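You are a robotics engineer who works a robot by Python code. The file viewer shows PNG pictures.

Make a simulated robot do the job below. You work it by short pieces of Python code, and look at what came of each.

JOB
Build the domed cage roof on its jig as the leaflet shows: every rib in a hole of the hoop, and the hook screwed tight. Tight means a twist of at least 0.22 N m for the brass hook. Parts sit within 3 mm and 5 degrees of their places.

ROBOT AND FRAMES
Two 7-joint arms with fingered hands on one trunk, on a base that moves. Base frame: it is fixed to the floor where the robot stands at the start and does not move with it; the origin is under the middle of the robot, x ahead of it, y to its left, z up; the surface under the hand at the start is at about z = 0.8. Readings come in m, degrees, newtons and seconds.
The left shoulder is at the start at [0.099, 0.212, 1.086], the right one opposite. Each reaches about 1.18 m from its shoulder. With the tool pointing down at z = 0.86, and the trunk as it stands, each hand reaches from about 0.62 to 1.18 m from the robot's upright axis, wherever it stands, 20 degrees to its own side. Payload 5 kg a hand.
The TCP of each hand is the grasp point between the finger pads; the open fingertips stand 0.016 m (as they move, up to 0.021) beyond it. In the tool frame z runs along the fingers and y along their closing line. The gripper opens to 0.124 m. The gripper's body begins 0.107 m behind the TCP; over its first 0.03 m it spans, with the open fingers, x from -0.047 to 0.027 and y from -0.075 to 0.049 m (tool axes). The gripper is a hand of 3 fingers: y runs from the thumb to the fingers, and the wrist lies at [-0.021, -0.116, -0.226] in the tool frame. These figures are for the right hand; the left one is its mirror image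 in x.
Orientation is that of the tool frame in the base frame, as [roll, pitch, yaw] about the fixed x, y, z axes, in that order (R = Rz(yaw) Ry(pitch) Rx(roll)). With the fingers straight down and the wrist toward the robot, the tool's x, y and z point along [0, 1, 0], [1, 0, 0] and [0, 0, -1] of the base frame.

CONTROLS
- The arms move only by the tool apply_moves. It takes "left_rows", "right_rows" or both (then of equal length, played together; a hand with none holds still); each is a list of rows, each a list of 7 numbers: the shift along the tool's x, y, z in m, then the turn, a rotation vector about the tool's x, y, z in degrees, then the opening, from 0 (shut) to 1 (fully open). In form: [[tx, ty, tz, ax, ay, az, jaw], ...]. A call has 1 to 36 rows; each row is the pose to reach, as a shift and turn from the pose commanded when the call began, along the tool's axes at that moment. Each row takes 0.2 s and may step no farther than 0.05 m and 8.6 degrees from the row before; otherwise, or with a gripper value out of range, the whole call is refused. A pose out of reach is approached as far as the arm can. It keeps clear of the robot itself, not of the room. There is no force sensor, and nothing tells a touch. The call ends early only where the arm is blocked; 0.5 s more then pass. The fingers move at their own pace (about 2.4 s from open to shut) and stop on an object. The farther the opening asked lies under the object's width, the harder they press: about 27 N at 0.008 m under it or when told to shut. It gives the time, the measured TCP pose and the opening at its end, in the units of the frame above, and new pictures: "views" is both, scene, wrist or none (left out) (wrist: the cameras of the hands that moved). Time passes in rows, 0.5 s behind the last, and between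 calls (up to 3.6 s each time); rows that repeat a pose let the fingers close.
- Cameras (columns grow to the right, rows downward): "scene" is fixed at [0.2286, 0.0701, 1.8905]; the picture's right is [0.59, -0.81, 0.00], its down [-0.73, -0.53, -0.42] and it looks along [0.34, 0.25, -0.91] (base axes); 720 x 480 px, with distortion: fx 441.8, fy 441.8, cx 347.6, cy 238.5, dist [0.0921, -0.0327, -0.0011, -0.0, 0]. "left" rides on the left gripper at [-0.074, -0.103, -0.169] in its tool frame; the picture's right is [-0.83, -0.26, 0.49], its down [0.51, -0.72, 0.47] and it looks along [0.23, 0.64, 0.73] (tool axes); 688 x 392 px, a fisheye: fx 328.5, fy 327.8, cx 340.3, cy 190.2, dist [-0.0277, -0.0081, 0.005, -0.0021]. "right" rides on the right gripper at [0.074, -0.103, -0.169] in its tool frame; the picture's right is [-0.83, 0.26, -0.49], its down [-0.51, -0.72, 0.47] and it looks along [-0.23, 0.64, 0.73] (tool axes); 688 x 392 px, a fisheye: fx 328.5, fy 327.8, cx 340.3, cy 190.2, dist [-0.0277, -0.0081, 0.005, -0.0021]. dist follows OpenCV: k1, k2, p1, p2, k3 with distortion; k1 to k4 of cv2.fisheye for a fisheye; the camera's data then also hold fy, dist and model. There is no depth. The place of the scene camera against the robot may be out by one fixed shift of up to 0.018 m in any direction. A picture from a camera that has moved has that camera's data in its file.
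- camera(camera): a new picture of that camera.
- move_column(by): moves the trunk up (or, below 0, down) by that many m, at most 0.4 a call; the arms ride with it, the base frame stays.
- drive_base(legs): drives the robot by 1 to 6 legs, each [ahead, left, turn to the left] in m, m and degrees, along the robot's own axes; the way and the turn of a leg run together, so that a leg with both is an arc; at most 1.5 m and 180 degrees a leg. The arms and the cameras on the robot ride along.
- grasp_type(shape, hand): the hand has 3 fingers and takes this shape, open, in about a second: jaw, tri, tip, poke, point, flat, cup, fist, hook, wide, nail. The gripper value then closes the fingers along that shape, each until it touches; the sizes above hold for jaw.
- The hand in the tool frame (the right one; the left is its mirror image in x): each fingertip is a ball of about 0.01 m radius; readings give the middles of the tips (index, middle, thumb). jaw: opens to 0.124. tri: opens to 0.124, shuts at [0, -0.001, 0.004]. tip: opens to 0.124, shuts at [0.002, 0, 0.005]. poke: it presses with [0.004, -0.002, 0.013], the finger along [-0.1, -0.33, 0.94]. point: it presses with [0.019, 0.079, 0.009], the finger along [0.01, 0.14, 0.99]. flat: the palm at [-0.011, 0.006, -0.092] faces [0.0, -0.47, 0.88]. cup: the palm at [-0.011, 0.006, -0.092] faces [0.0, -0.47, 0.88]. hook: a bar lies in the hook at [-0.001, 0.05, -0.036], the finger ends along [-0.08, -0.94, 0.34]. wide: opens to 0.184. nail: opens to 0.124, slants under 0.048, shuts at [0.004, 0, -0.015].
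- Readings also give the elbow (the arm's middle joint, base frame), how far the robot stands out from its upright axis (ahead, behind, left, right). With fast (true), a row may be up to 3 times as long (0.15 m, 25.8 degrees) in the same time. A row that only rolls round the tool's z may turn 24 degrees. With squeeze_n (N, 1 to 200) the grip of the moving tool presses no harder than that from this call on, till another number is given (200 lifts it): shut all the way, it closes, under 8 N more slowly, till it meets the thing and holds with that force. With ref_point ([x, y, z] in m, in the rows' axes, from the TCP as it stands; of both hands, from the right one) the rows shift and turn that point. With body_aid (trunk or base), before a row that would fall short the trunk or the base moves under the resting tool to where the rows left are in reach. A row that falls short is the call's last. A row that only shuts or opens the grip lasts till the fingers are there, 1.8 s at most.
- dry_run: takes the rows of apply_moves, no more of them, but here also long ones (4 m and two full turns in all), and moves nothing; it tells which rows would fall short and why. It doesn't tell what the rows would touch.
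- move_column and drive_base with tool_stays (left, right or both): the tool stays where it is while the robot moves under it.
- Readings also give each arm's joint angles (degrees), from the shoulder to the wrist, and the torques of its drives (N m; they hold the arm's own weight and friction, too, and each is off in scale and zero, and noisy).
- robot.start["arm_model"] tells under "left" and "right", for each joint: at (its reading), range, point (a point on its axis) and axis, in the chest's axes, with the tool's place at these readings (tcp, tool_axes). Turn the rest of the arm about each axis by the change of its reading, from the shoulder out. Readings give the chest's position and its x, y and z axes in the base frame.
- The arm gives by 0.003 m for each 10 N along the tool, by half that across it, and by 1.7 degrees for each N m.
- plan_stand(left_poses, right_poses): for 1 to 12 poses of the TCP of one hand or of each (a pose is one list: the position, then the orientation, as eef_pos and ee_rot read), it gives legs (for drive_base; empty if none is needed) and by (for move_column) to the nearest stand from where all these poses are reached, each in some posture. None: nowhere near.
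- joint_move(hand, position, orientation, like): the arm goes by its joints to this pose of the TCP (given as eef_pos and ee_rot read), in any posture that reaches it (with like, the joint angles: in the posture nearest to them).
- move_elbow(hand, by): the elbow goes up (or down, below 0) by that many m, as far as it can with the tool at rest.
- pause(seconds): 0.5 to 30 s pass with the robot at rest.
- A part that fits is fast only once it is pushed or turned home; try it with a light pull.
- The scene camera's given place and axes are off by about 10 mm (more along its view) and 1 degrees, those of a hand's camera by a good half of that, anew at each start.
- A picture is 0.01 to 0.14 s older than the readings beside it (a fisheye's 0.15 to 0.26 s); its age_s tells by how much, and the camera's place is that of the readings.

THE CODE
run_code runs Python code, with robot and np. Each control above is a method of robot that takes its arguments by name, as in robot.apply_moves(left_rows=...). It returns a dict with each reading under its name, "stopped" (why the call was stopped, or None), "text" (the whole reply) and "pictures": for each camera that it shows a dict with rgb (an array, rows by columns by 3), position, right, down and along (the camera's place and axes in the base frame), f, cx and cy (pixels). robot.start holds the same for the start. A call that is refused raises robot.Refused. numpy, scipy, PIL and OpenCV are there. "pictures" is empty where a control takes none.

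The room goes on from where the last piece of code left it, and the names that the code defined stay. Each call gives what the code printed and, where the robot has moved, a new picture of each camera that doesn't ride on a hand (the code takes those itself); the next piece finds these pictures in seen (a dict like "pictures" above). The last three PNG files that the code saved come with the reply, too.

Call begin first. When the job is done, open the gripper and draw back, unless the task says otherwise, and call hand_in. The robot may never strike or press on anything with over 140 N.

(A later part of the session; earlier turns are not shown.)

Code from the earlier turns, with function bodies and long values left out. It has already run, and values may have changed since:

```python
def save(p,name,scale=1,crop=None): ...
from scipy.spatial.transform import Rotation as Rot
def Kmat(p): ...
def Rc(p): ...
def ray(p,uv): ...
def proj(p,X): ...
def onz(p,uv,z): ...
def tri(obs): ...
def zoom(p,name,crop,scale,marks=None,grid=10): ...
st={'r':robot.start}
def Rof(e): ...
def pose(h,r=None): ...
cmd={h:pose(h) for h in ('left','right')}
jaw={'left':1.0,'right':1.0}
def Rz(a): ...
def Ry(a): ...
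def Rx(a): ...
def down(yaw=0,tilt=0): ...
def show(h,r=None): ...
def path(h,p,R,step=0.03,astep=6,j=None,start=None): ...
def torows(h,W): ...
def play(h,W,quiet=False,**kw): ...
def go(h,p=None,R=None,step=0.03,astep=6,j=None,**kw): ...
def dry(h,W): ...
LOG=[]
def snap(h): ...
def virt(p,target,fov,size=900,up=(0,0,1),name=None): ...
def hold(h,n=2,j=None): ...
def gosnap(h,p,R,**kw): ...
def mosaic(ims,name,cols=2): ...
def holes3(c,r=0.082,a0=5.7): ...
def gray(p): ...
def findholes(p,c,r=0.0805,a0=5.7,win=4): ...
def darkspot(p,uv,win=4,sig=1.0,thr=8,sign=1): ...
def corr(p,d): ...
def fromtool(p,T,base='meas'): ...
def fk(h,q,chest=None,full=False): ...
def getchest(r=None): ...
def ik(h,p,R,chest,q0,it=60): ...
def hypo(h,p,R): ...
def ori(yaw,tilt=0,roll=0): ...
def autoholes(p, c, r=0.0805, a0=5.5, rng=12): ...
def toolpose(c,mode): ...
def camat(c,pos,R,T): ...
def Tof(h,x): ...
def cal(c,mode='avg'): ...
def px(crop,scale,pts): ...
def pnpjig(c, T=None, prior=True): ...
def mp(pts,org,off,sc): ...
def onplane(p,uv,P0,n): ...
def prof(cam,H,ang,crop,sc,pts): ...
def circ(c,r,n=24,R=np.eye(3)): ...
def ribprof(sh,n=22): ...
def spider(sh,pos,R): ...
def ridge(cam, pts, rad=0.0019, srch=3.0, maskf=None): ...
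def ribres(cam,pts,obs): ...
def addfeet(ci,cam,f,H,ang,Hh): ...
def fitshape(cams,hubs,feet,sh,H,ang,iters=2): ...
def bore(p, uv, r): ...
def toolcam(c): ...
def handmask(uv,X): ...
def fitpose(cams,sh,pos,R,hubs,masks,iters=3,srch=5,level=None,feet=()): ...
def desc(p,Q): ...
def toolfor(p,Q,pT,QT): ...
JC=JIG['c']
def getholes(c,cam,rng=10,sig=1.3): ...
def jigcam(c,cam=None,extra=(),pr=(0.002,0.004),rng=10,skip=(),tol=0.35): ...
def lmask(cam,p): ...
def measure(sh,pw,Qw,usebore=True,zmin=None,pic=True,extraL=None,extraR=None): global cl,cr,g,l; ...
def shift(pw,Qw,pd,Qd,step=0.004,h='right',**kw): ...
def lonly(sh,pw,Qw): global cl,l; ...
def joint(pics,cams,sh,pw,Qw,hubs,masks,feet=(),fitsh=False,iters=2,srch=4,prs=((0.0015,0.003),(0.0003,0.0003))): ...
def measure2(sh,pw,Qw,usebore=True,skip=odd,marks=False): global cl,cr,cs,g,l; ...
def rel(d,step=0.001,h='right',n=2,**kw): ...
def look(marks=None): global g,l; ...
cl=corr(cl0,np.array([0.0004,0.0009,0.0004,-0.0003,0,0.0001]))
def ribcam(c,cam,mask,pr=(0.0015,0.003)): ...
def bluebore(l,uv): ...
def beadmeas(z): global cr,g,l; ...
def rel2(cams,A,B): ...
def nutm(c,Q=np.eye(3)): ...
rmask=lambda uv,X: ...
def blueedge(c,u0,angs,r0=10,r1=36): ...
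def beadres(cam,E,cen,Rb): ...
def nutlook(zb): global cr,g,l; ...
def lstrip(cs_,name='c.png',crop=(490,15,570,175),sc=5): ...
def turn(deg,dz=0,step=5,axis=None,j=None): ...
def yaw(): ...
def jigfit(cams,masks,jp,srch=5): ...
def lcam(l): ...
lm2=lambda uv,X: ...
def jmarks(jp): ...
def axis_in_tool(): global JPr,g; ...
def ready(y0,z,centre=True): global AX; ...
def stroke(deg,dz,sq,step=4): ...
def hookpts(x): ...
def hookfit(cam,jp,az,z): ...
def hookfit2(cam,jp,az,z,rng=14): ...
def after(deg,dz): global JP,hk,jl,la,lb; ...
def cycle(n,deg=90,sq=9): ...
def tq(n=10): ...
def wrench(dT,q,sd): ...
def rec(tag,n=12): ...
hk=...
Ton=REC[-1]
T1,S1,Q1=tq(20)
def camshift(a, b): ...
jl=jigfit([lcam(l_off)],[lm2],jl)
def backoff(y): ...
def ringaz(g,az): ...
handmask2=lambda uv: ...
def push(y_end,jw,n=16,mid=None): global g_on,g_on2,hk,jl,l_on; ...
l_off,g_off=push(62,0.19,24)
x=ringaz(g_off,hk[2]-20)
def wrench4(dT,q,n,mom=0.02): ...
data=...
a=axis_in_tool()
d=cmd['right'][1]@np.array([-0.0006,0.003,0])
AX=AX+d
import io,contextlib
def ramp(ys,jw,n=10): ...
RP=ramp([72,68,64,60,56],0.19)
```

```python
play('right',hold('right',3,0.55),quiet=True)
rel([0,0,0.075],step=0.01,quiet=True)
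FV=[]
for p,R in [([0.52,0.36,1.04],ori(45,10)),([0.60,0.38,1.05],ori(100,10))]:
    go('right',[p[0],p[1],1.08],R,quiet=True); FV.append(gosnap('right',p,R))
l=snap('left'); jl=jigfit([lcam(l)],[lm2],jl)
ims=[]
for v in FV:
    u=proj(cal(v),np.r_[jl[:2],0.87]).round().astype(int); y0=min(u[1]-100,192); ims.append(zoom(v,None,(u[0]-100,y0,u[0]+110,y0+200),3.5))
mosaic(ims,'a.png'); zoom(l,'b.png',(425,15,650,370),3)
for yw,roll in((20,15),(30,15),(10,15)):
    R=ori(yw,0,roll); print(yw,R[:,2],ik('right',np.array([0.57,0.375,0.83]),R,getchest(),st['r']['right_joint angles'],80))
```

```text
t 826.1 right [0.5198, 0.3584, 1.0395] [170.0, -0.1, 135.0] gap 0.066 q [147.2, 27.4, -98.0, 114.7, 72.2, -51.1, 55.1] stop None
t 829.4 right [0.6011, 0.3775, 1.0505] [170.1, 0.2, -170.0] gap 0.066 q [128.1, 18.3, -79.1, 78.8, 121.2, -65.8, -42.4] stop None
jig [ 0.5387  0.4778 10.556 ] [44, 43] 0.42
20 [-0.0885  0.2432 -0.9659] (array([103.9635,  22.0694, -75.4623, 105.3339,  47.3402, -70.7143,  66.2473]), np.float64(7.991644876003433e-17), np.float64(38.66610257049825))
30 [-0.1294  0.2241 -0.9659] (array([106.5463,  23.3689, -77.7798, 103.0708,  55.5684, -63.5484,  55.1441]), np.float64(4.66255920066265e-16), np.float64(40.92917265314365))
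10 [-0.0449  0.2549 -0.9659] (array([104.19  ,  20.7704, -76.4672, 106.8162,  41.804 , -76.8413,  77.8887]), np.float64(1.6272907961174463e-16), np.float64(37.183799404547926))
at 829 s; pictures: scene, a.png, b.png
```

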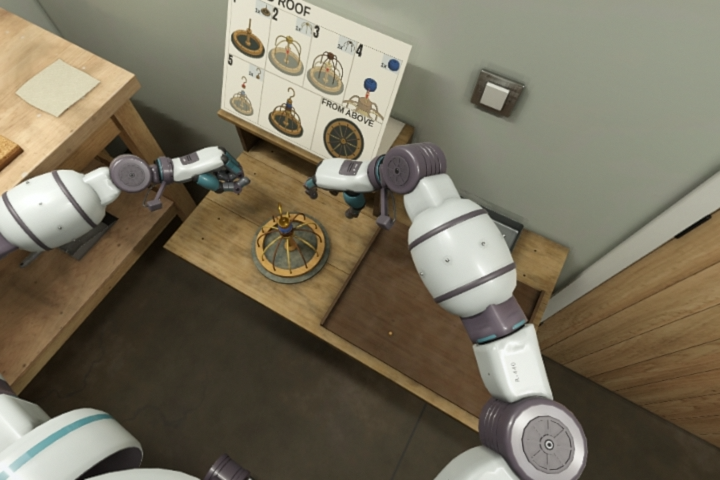

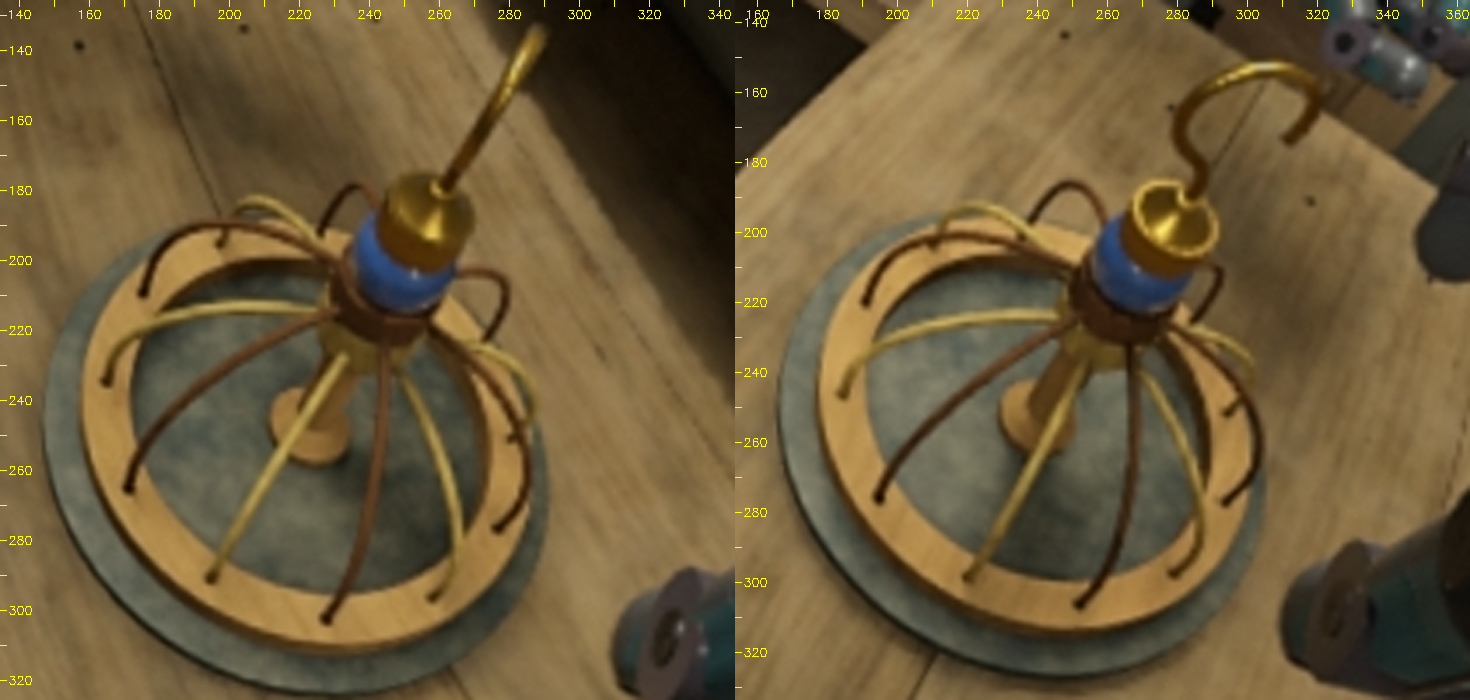

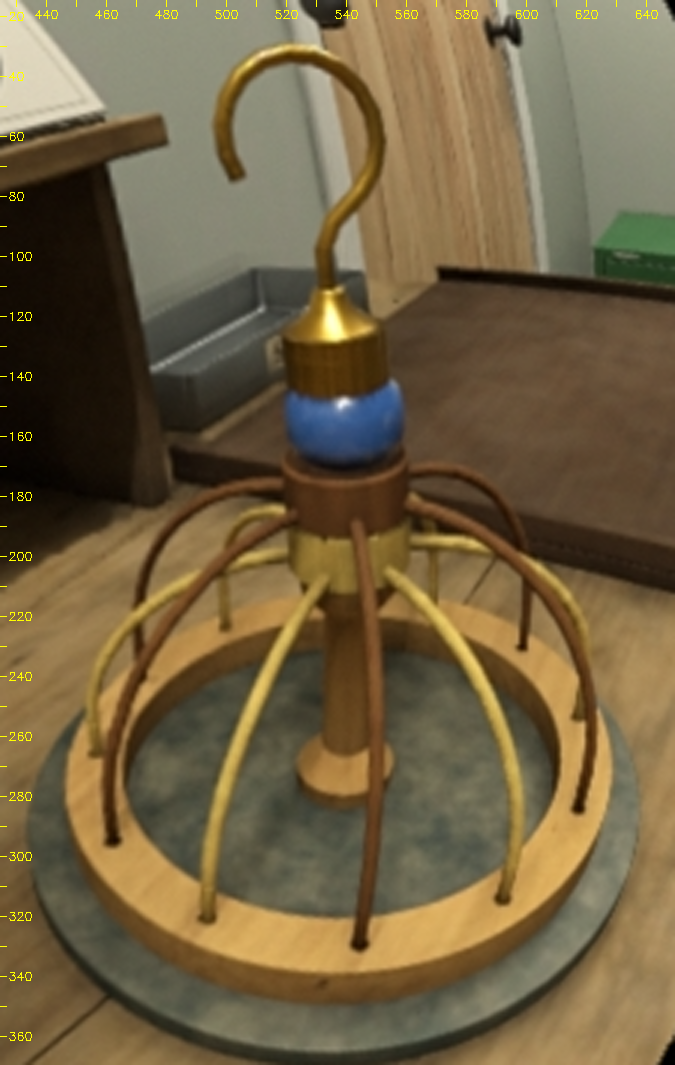

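```python
go('right',[0.58,0.35,1.06],ori(40,0,5),quiet=True)
play('right',hold('right',4,0.03),quiet=True); print(st['r']['right_fingertips'])
Rp=ori(15,0,15); u=np.array([np.cos(np.radians(105)),np.sin(np.radians(105)),0])
ps=np.r_[jl[:2],0.8285]-0.114*u; print(ps)
go('right',ps+[0,0,0.16]-0.02*u,Rp,quiet=True)
go('right',ps+[0,0,0.03],Rp,step=0.02,quiet=True)
g=gosnap('right',ps,Rp,step=0.005); print(st['r']['right_joint torques'])
l=snap('left'); zoom(g,'a.png',(120,60,460,340),3); zoom(l,'b.png',(400,15,688,370),2.5);
```

```text
[[0.0026, 0.0115, 0.0043], [-0.0124, -0.0042, -0.057], [-0.0001, -0.0137, 0.003]]
[0.5682 0.3677 0.8285]
t 840.6 right [0.5688, 0.3665, 0.8288] [179.9, -14.8, 104.9] gap 0.0051 q [134.0, 20.6, -111.4, 107.1, 54.0, -50.1, 94.9] stop None
[38.06, -0.12, 18.61, -2.79, -1.07, 0.44, 0.28]
at 841 s; pictures: scene, a.png, b.png
```

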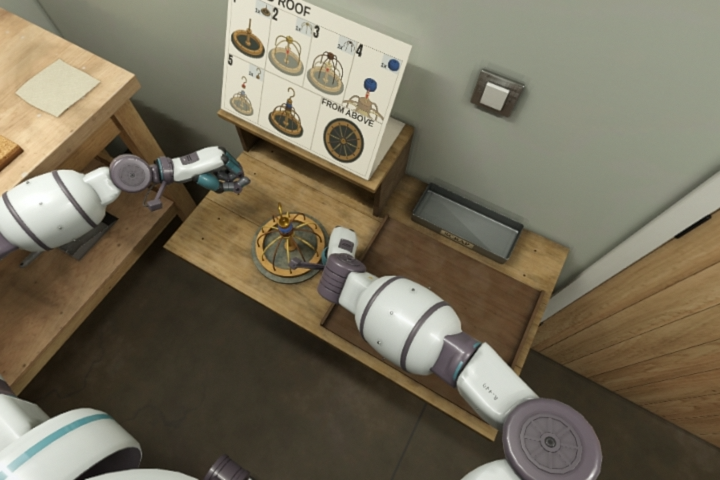

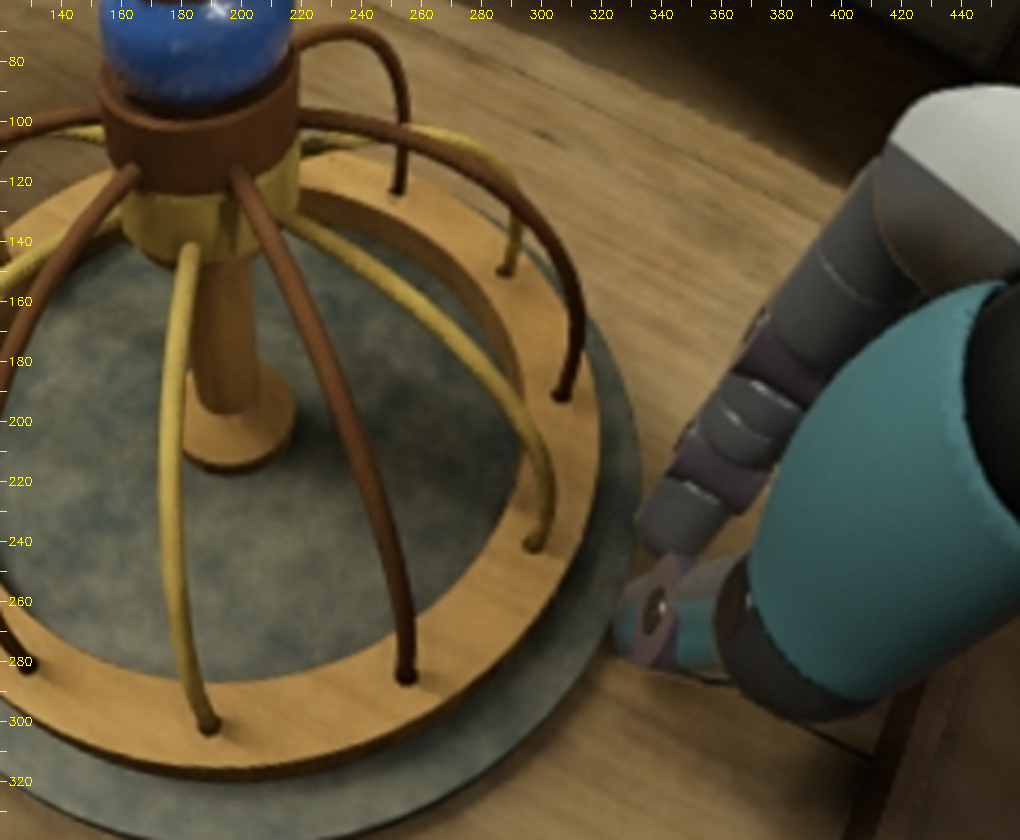

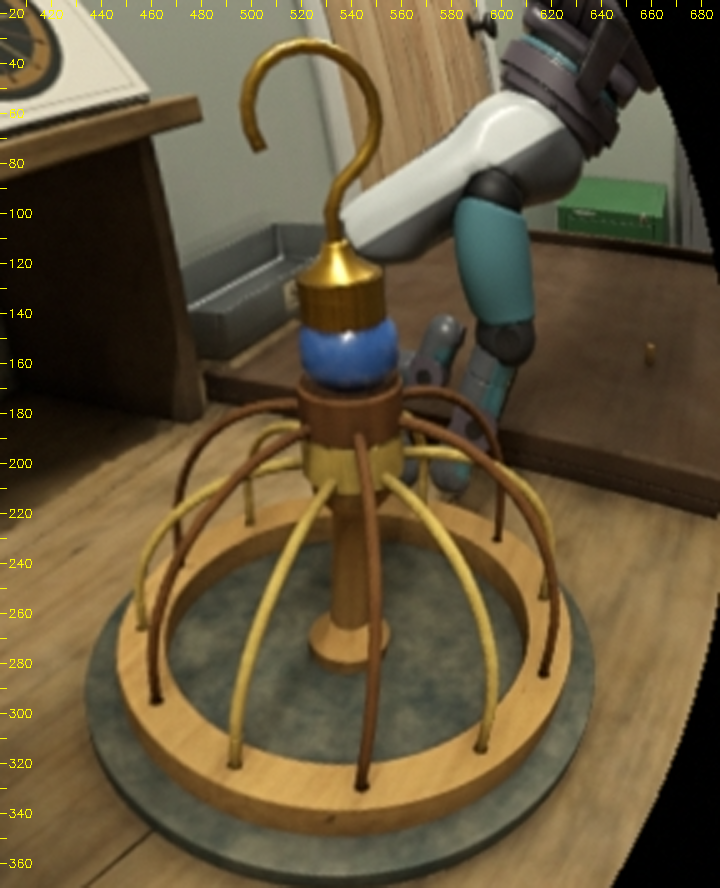

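```python
rel(0.025*u-[0,0,0.001],step=0.002); print(st['r']['right_joint torques'],st['r']['right_fingertips'])
g=snap('right'); l=snap('left'); jl2=jigfit([lcam(l)],[lm2],jl+[*(0.005*u[:2]),0],srch=6)
zoom(g,'a.png',(120,60,460,340),3); zoom(l,'b.png',(400,15,688,392),2.5,marks=proj(cl,jmarks(jl)));
```

```text
t 844.1 right [0.5647, 0.3866, 0.8282] [179.9, -14.7, 104.4] gap 0.0046 q [133.2, 18.3, -110.3, 106.1, 53.7, -51.9, 96.1] stop None
[36.81, -8.78, 22.14, 0.83, -0.72, 3.82, 0.83] [[0.0026, 0.0115, 0.0043], [-0.0124, -0.0042, -0.057], [-0.0012, -0.013, 0.0033]]
jig [ 0.5374  0.4835 10.8353] [46, 43] 0.63
at 844 s; pictures: scene, a.png, b.png
```

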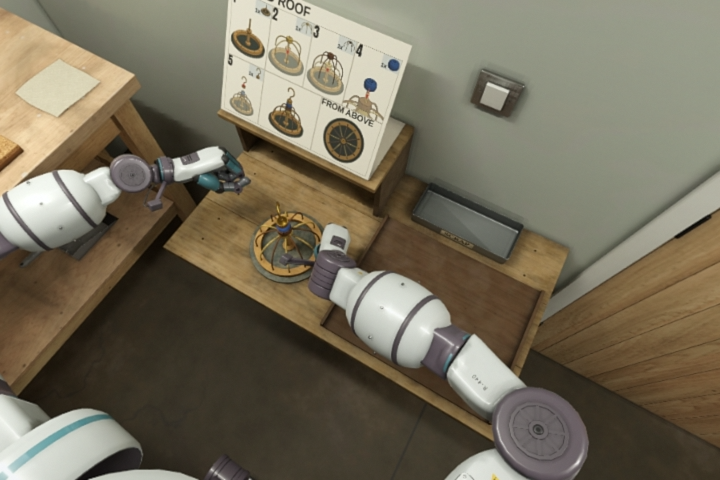

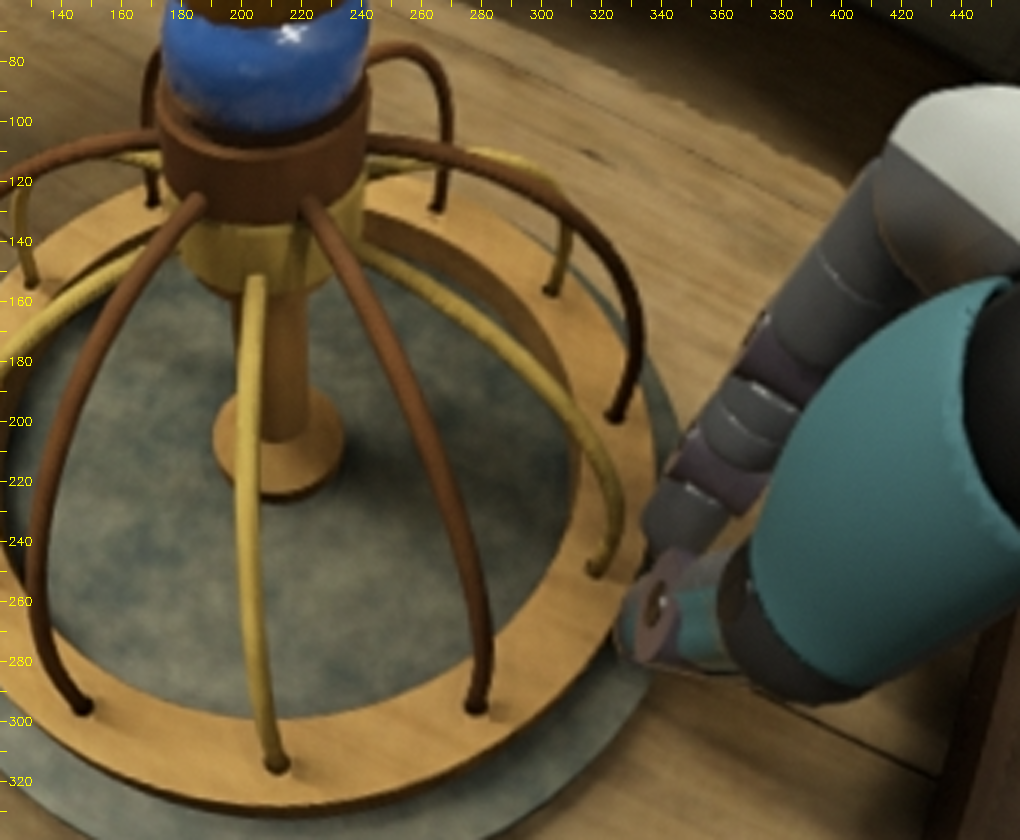

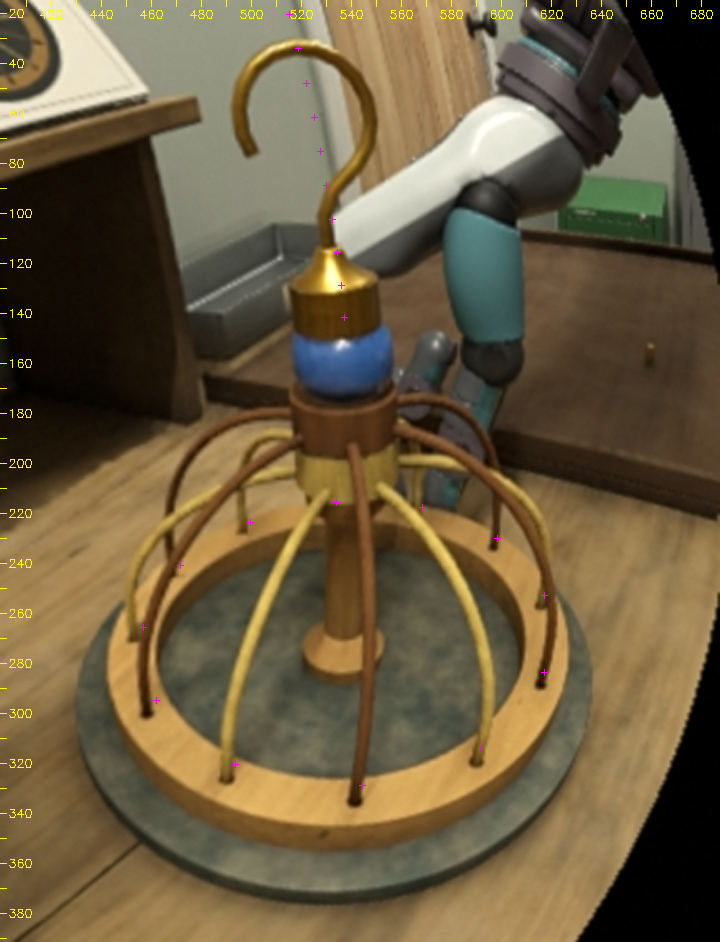

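```python
rel(0.016*u,step=0.002); print(st['r']['right_joint torques'])
rel(-0.035*u,step=0.006,n=0,quiet=True)
g=snap('right'); l=snap('left'); jl3=jigfit([lcam(l)],[lambda uv,X:abs(uv[0]-530)<28 and uv[1]<290],jl2+[*(0.016*u[:2]),0],srch=6)
print('from start place',np.hypot(*(jl3[:2]-(JC[:2]-[0.0144,-0.057]))))
print(hookfit2(lcam(l),jl3,-1394,hk[3],10))
rel([0,0,0.10],step=0.02,n=0,quiet=True)
go('right',[0.52,0.12,1.08],ori(50),quiet=True)
r=robot.grasp_type(shape='jaw',hand='right'); st['r']=r; jaw['right']=1
play('right',hold('right',2,1.0))
l=snap('left'); zoom(l,'b.png',(400,15,660,392),2.8)
go('left',cmd['left'][0]+[-0.06,0.06,0.07],None,step=0.015,quiet=True)
go('left',[0.40,0.70,1.09],ori(0,10),quiet=True)
r=robot.grasp_type(shape='jaw',hand='left'); st['r']=r; jaw['left']=1
play('left',hold('left',2,1.0)); robot.pause(seconds=3)
l=snap('left'); s=snap('scene'); save(l,'a.png',2); zoom(s,'c.png',(220,170,360,300),7,grid=0);
```

```text
t 846.5 right [0.56, 0.4015, 0.828] [179.9, -14.7, 104.4] gap 0.0034 q [135.6, 16.3, -111.2, 105.9, 54.8, -51.9, 97.9] stop None
[36.03, -8.44, 23.41, 2.08, -0.53, 4.04, 0.9]
jig [ 0.5323  0.4962 10.7282] [46, 48] 0.75
from start place 0.03473948289765565
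(array([    0.532 ,     0.496 , -1397.5471,     0.9593]), 27, np.float64(0.58))
t 853.8 right [0.5186, 0.1178, 1.0817] [-179.9, 0.0, 139.8] gap 0.1226 q [151.2, 51.2, -98.4, 115.7, 100.3, -58.5, 16.8] stop None
t 859.0 left [0.4004, 0.7008, 1.0892] [170.1, 0.2, 90.1] gap 0.1238 q [2.9, 76.8, 65.4, 128.1, 79.7, -81.1, 26.4] stop None
at 862 s; pictures: scene, b.png, a.png, c.png
```

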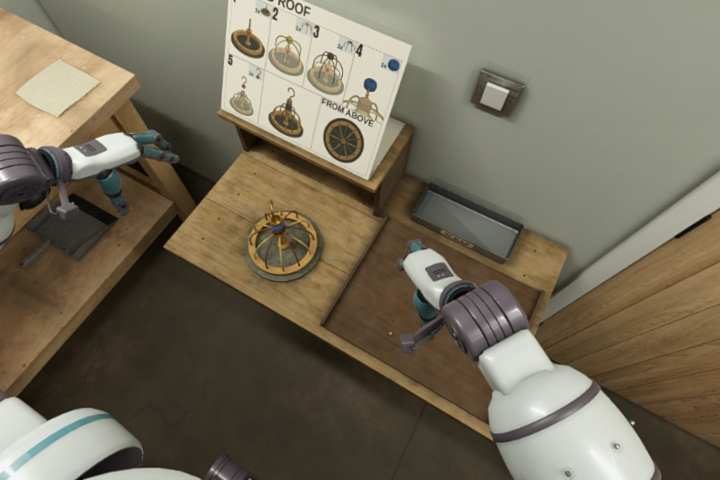

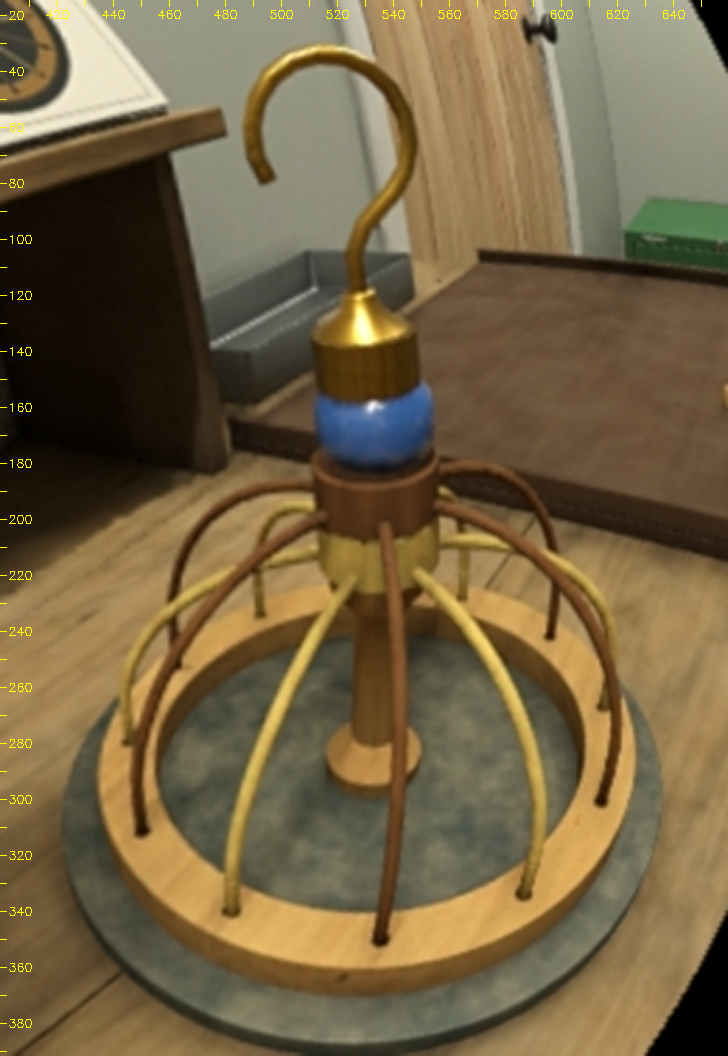

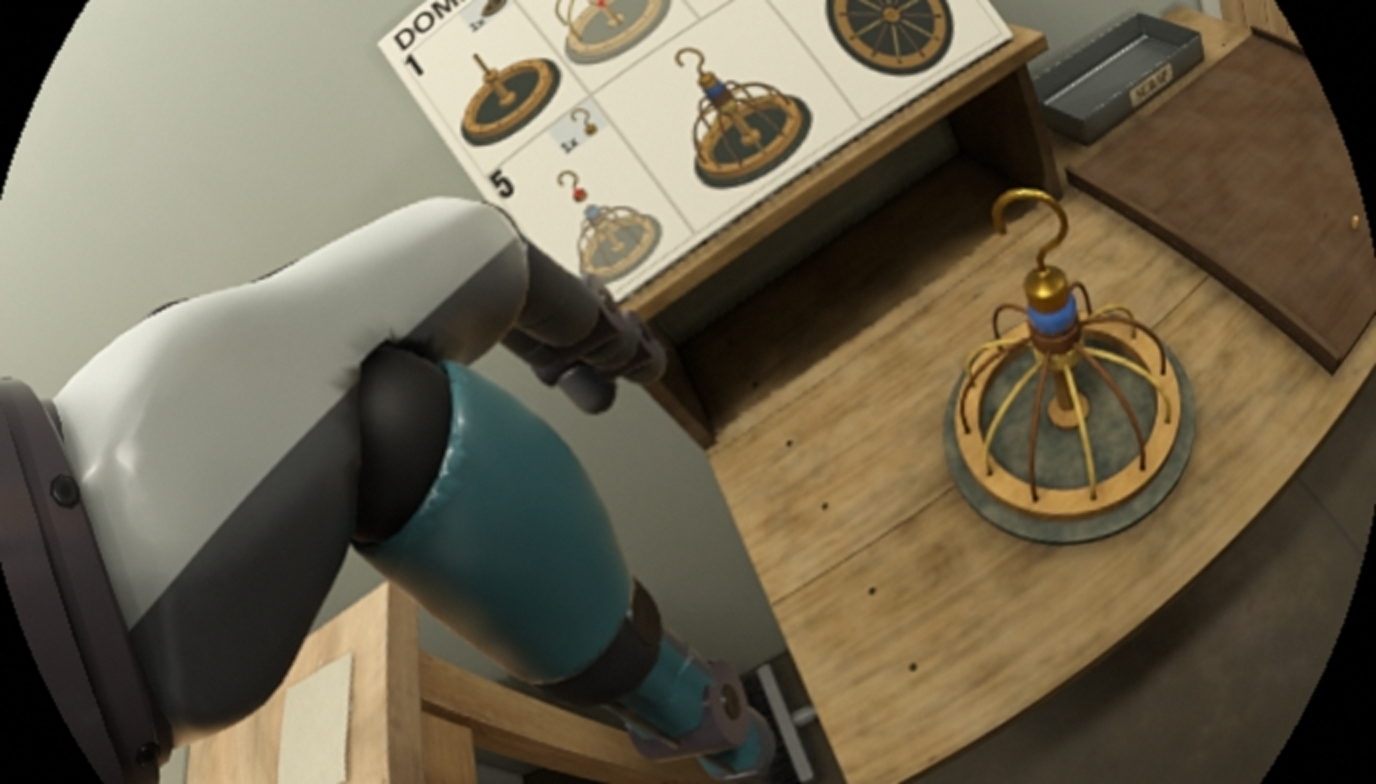

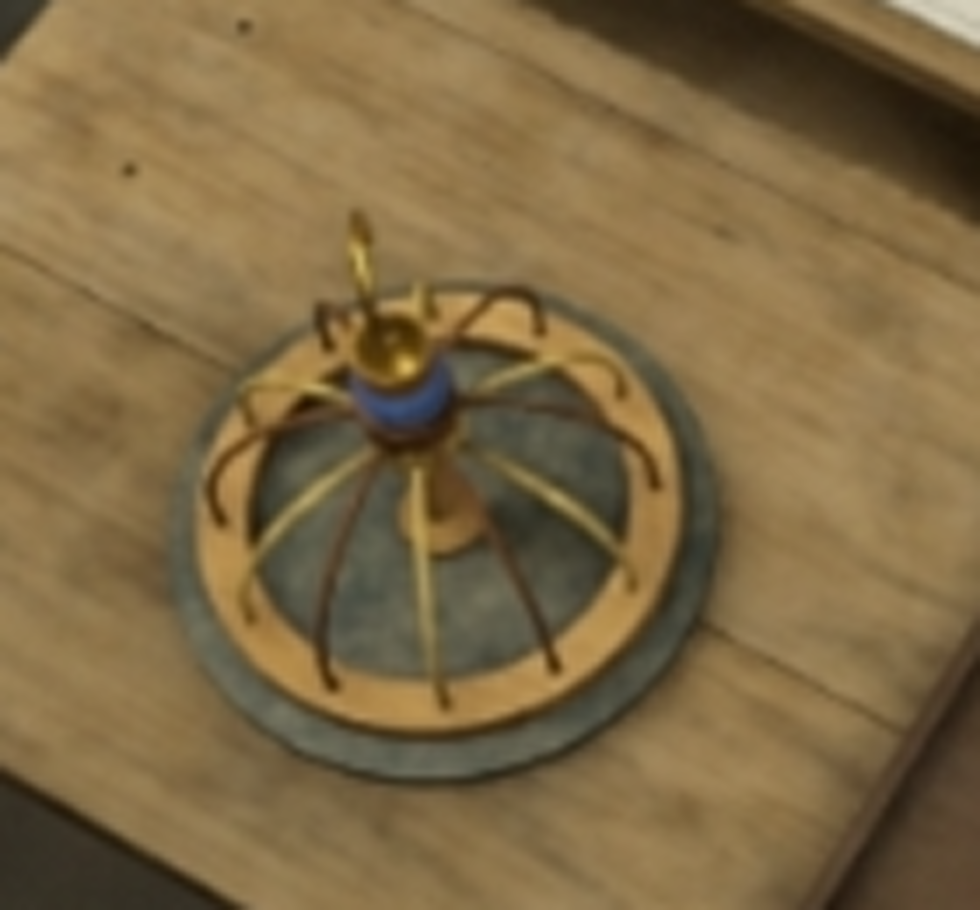

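Request:
hand_in()

```text
Handed in.
```

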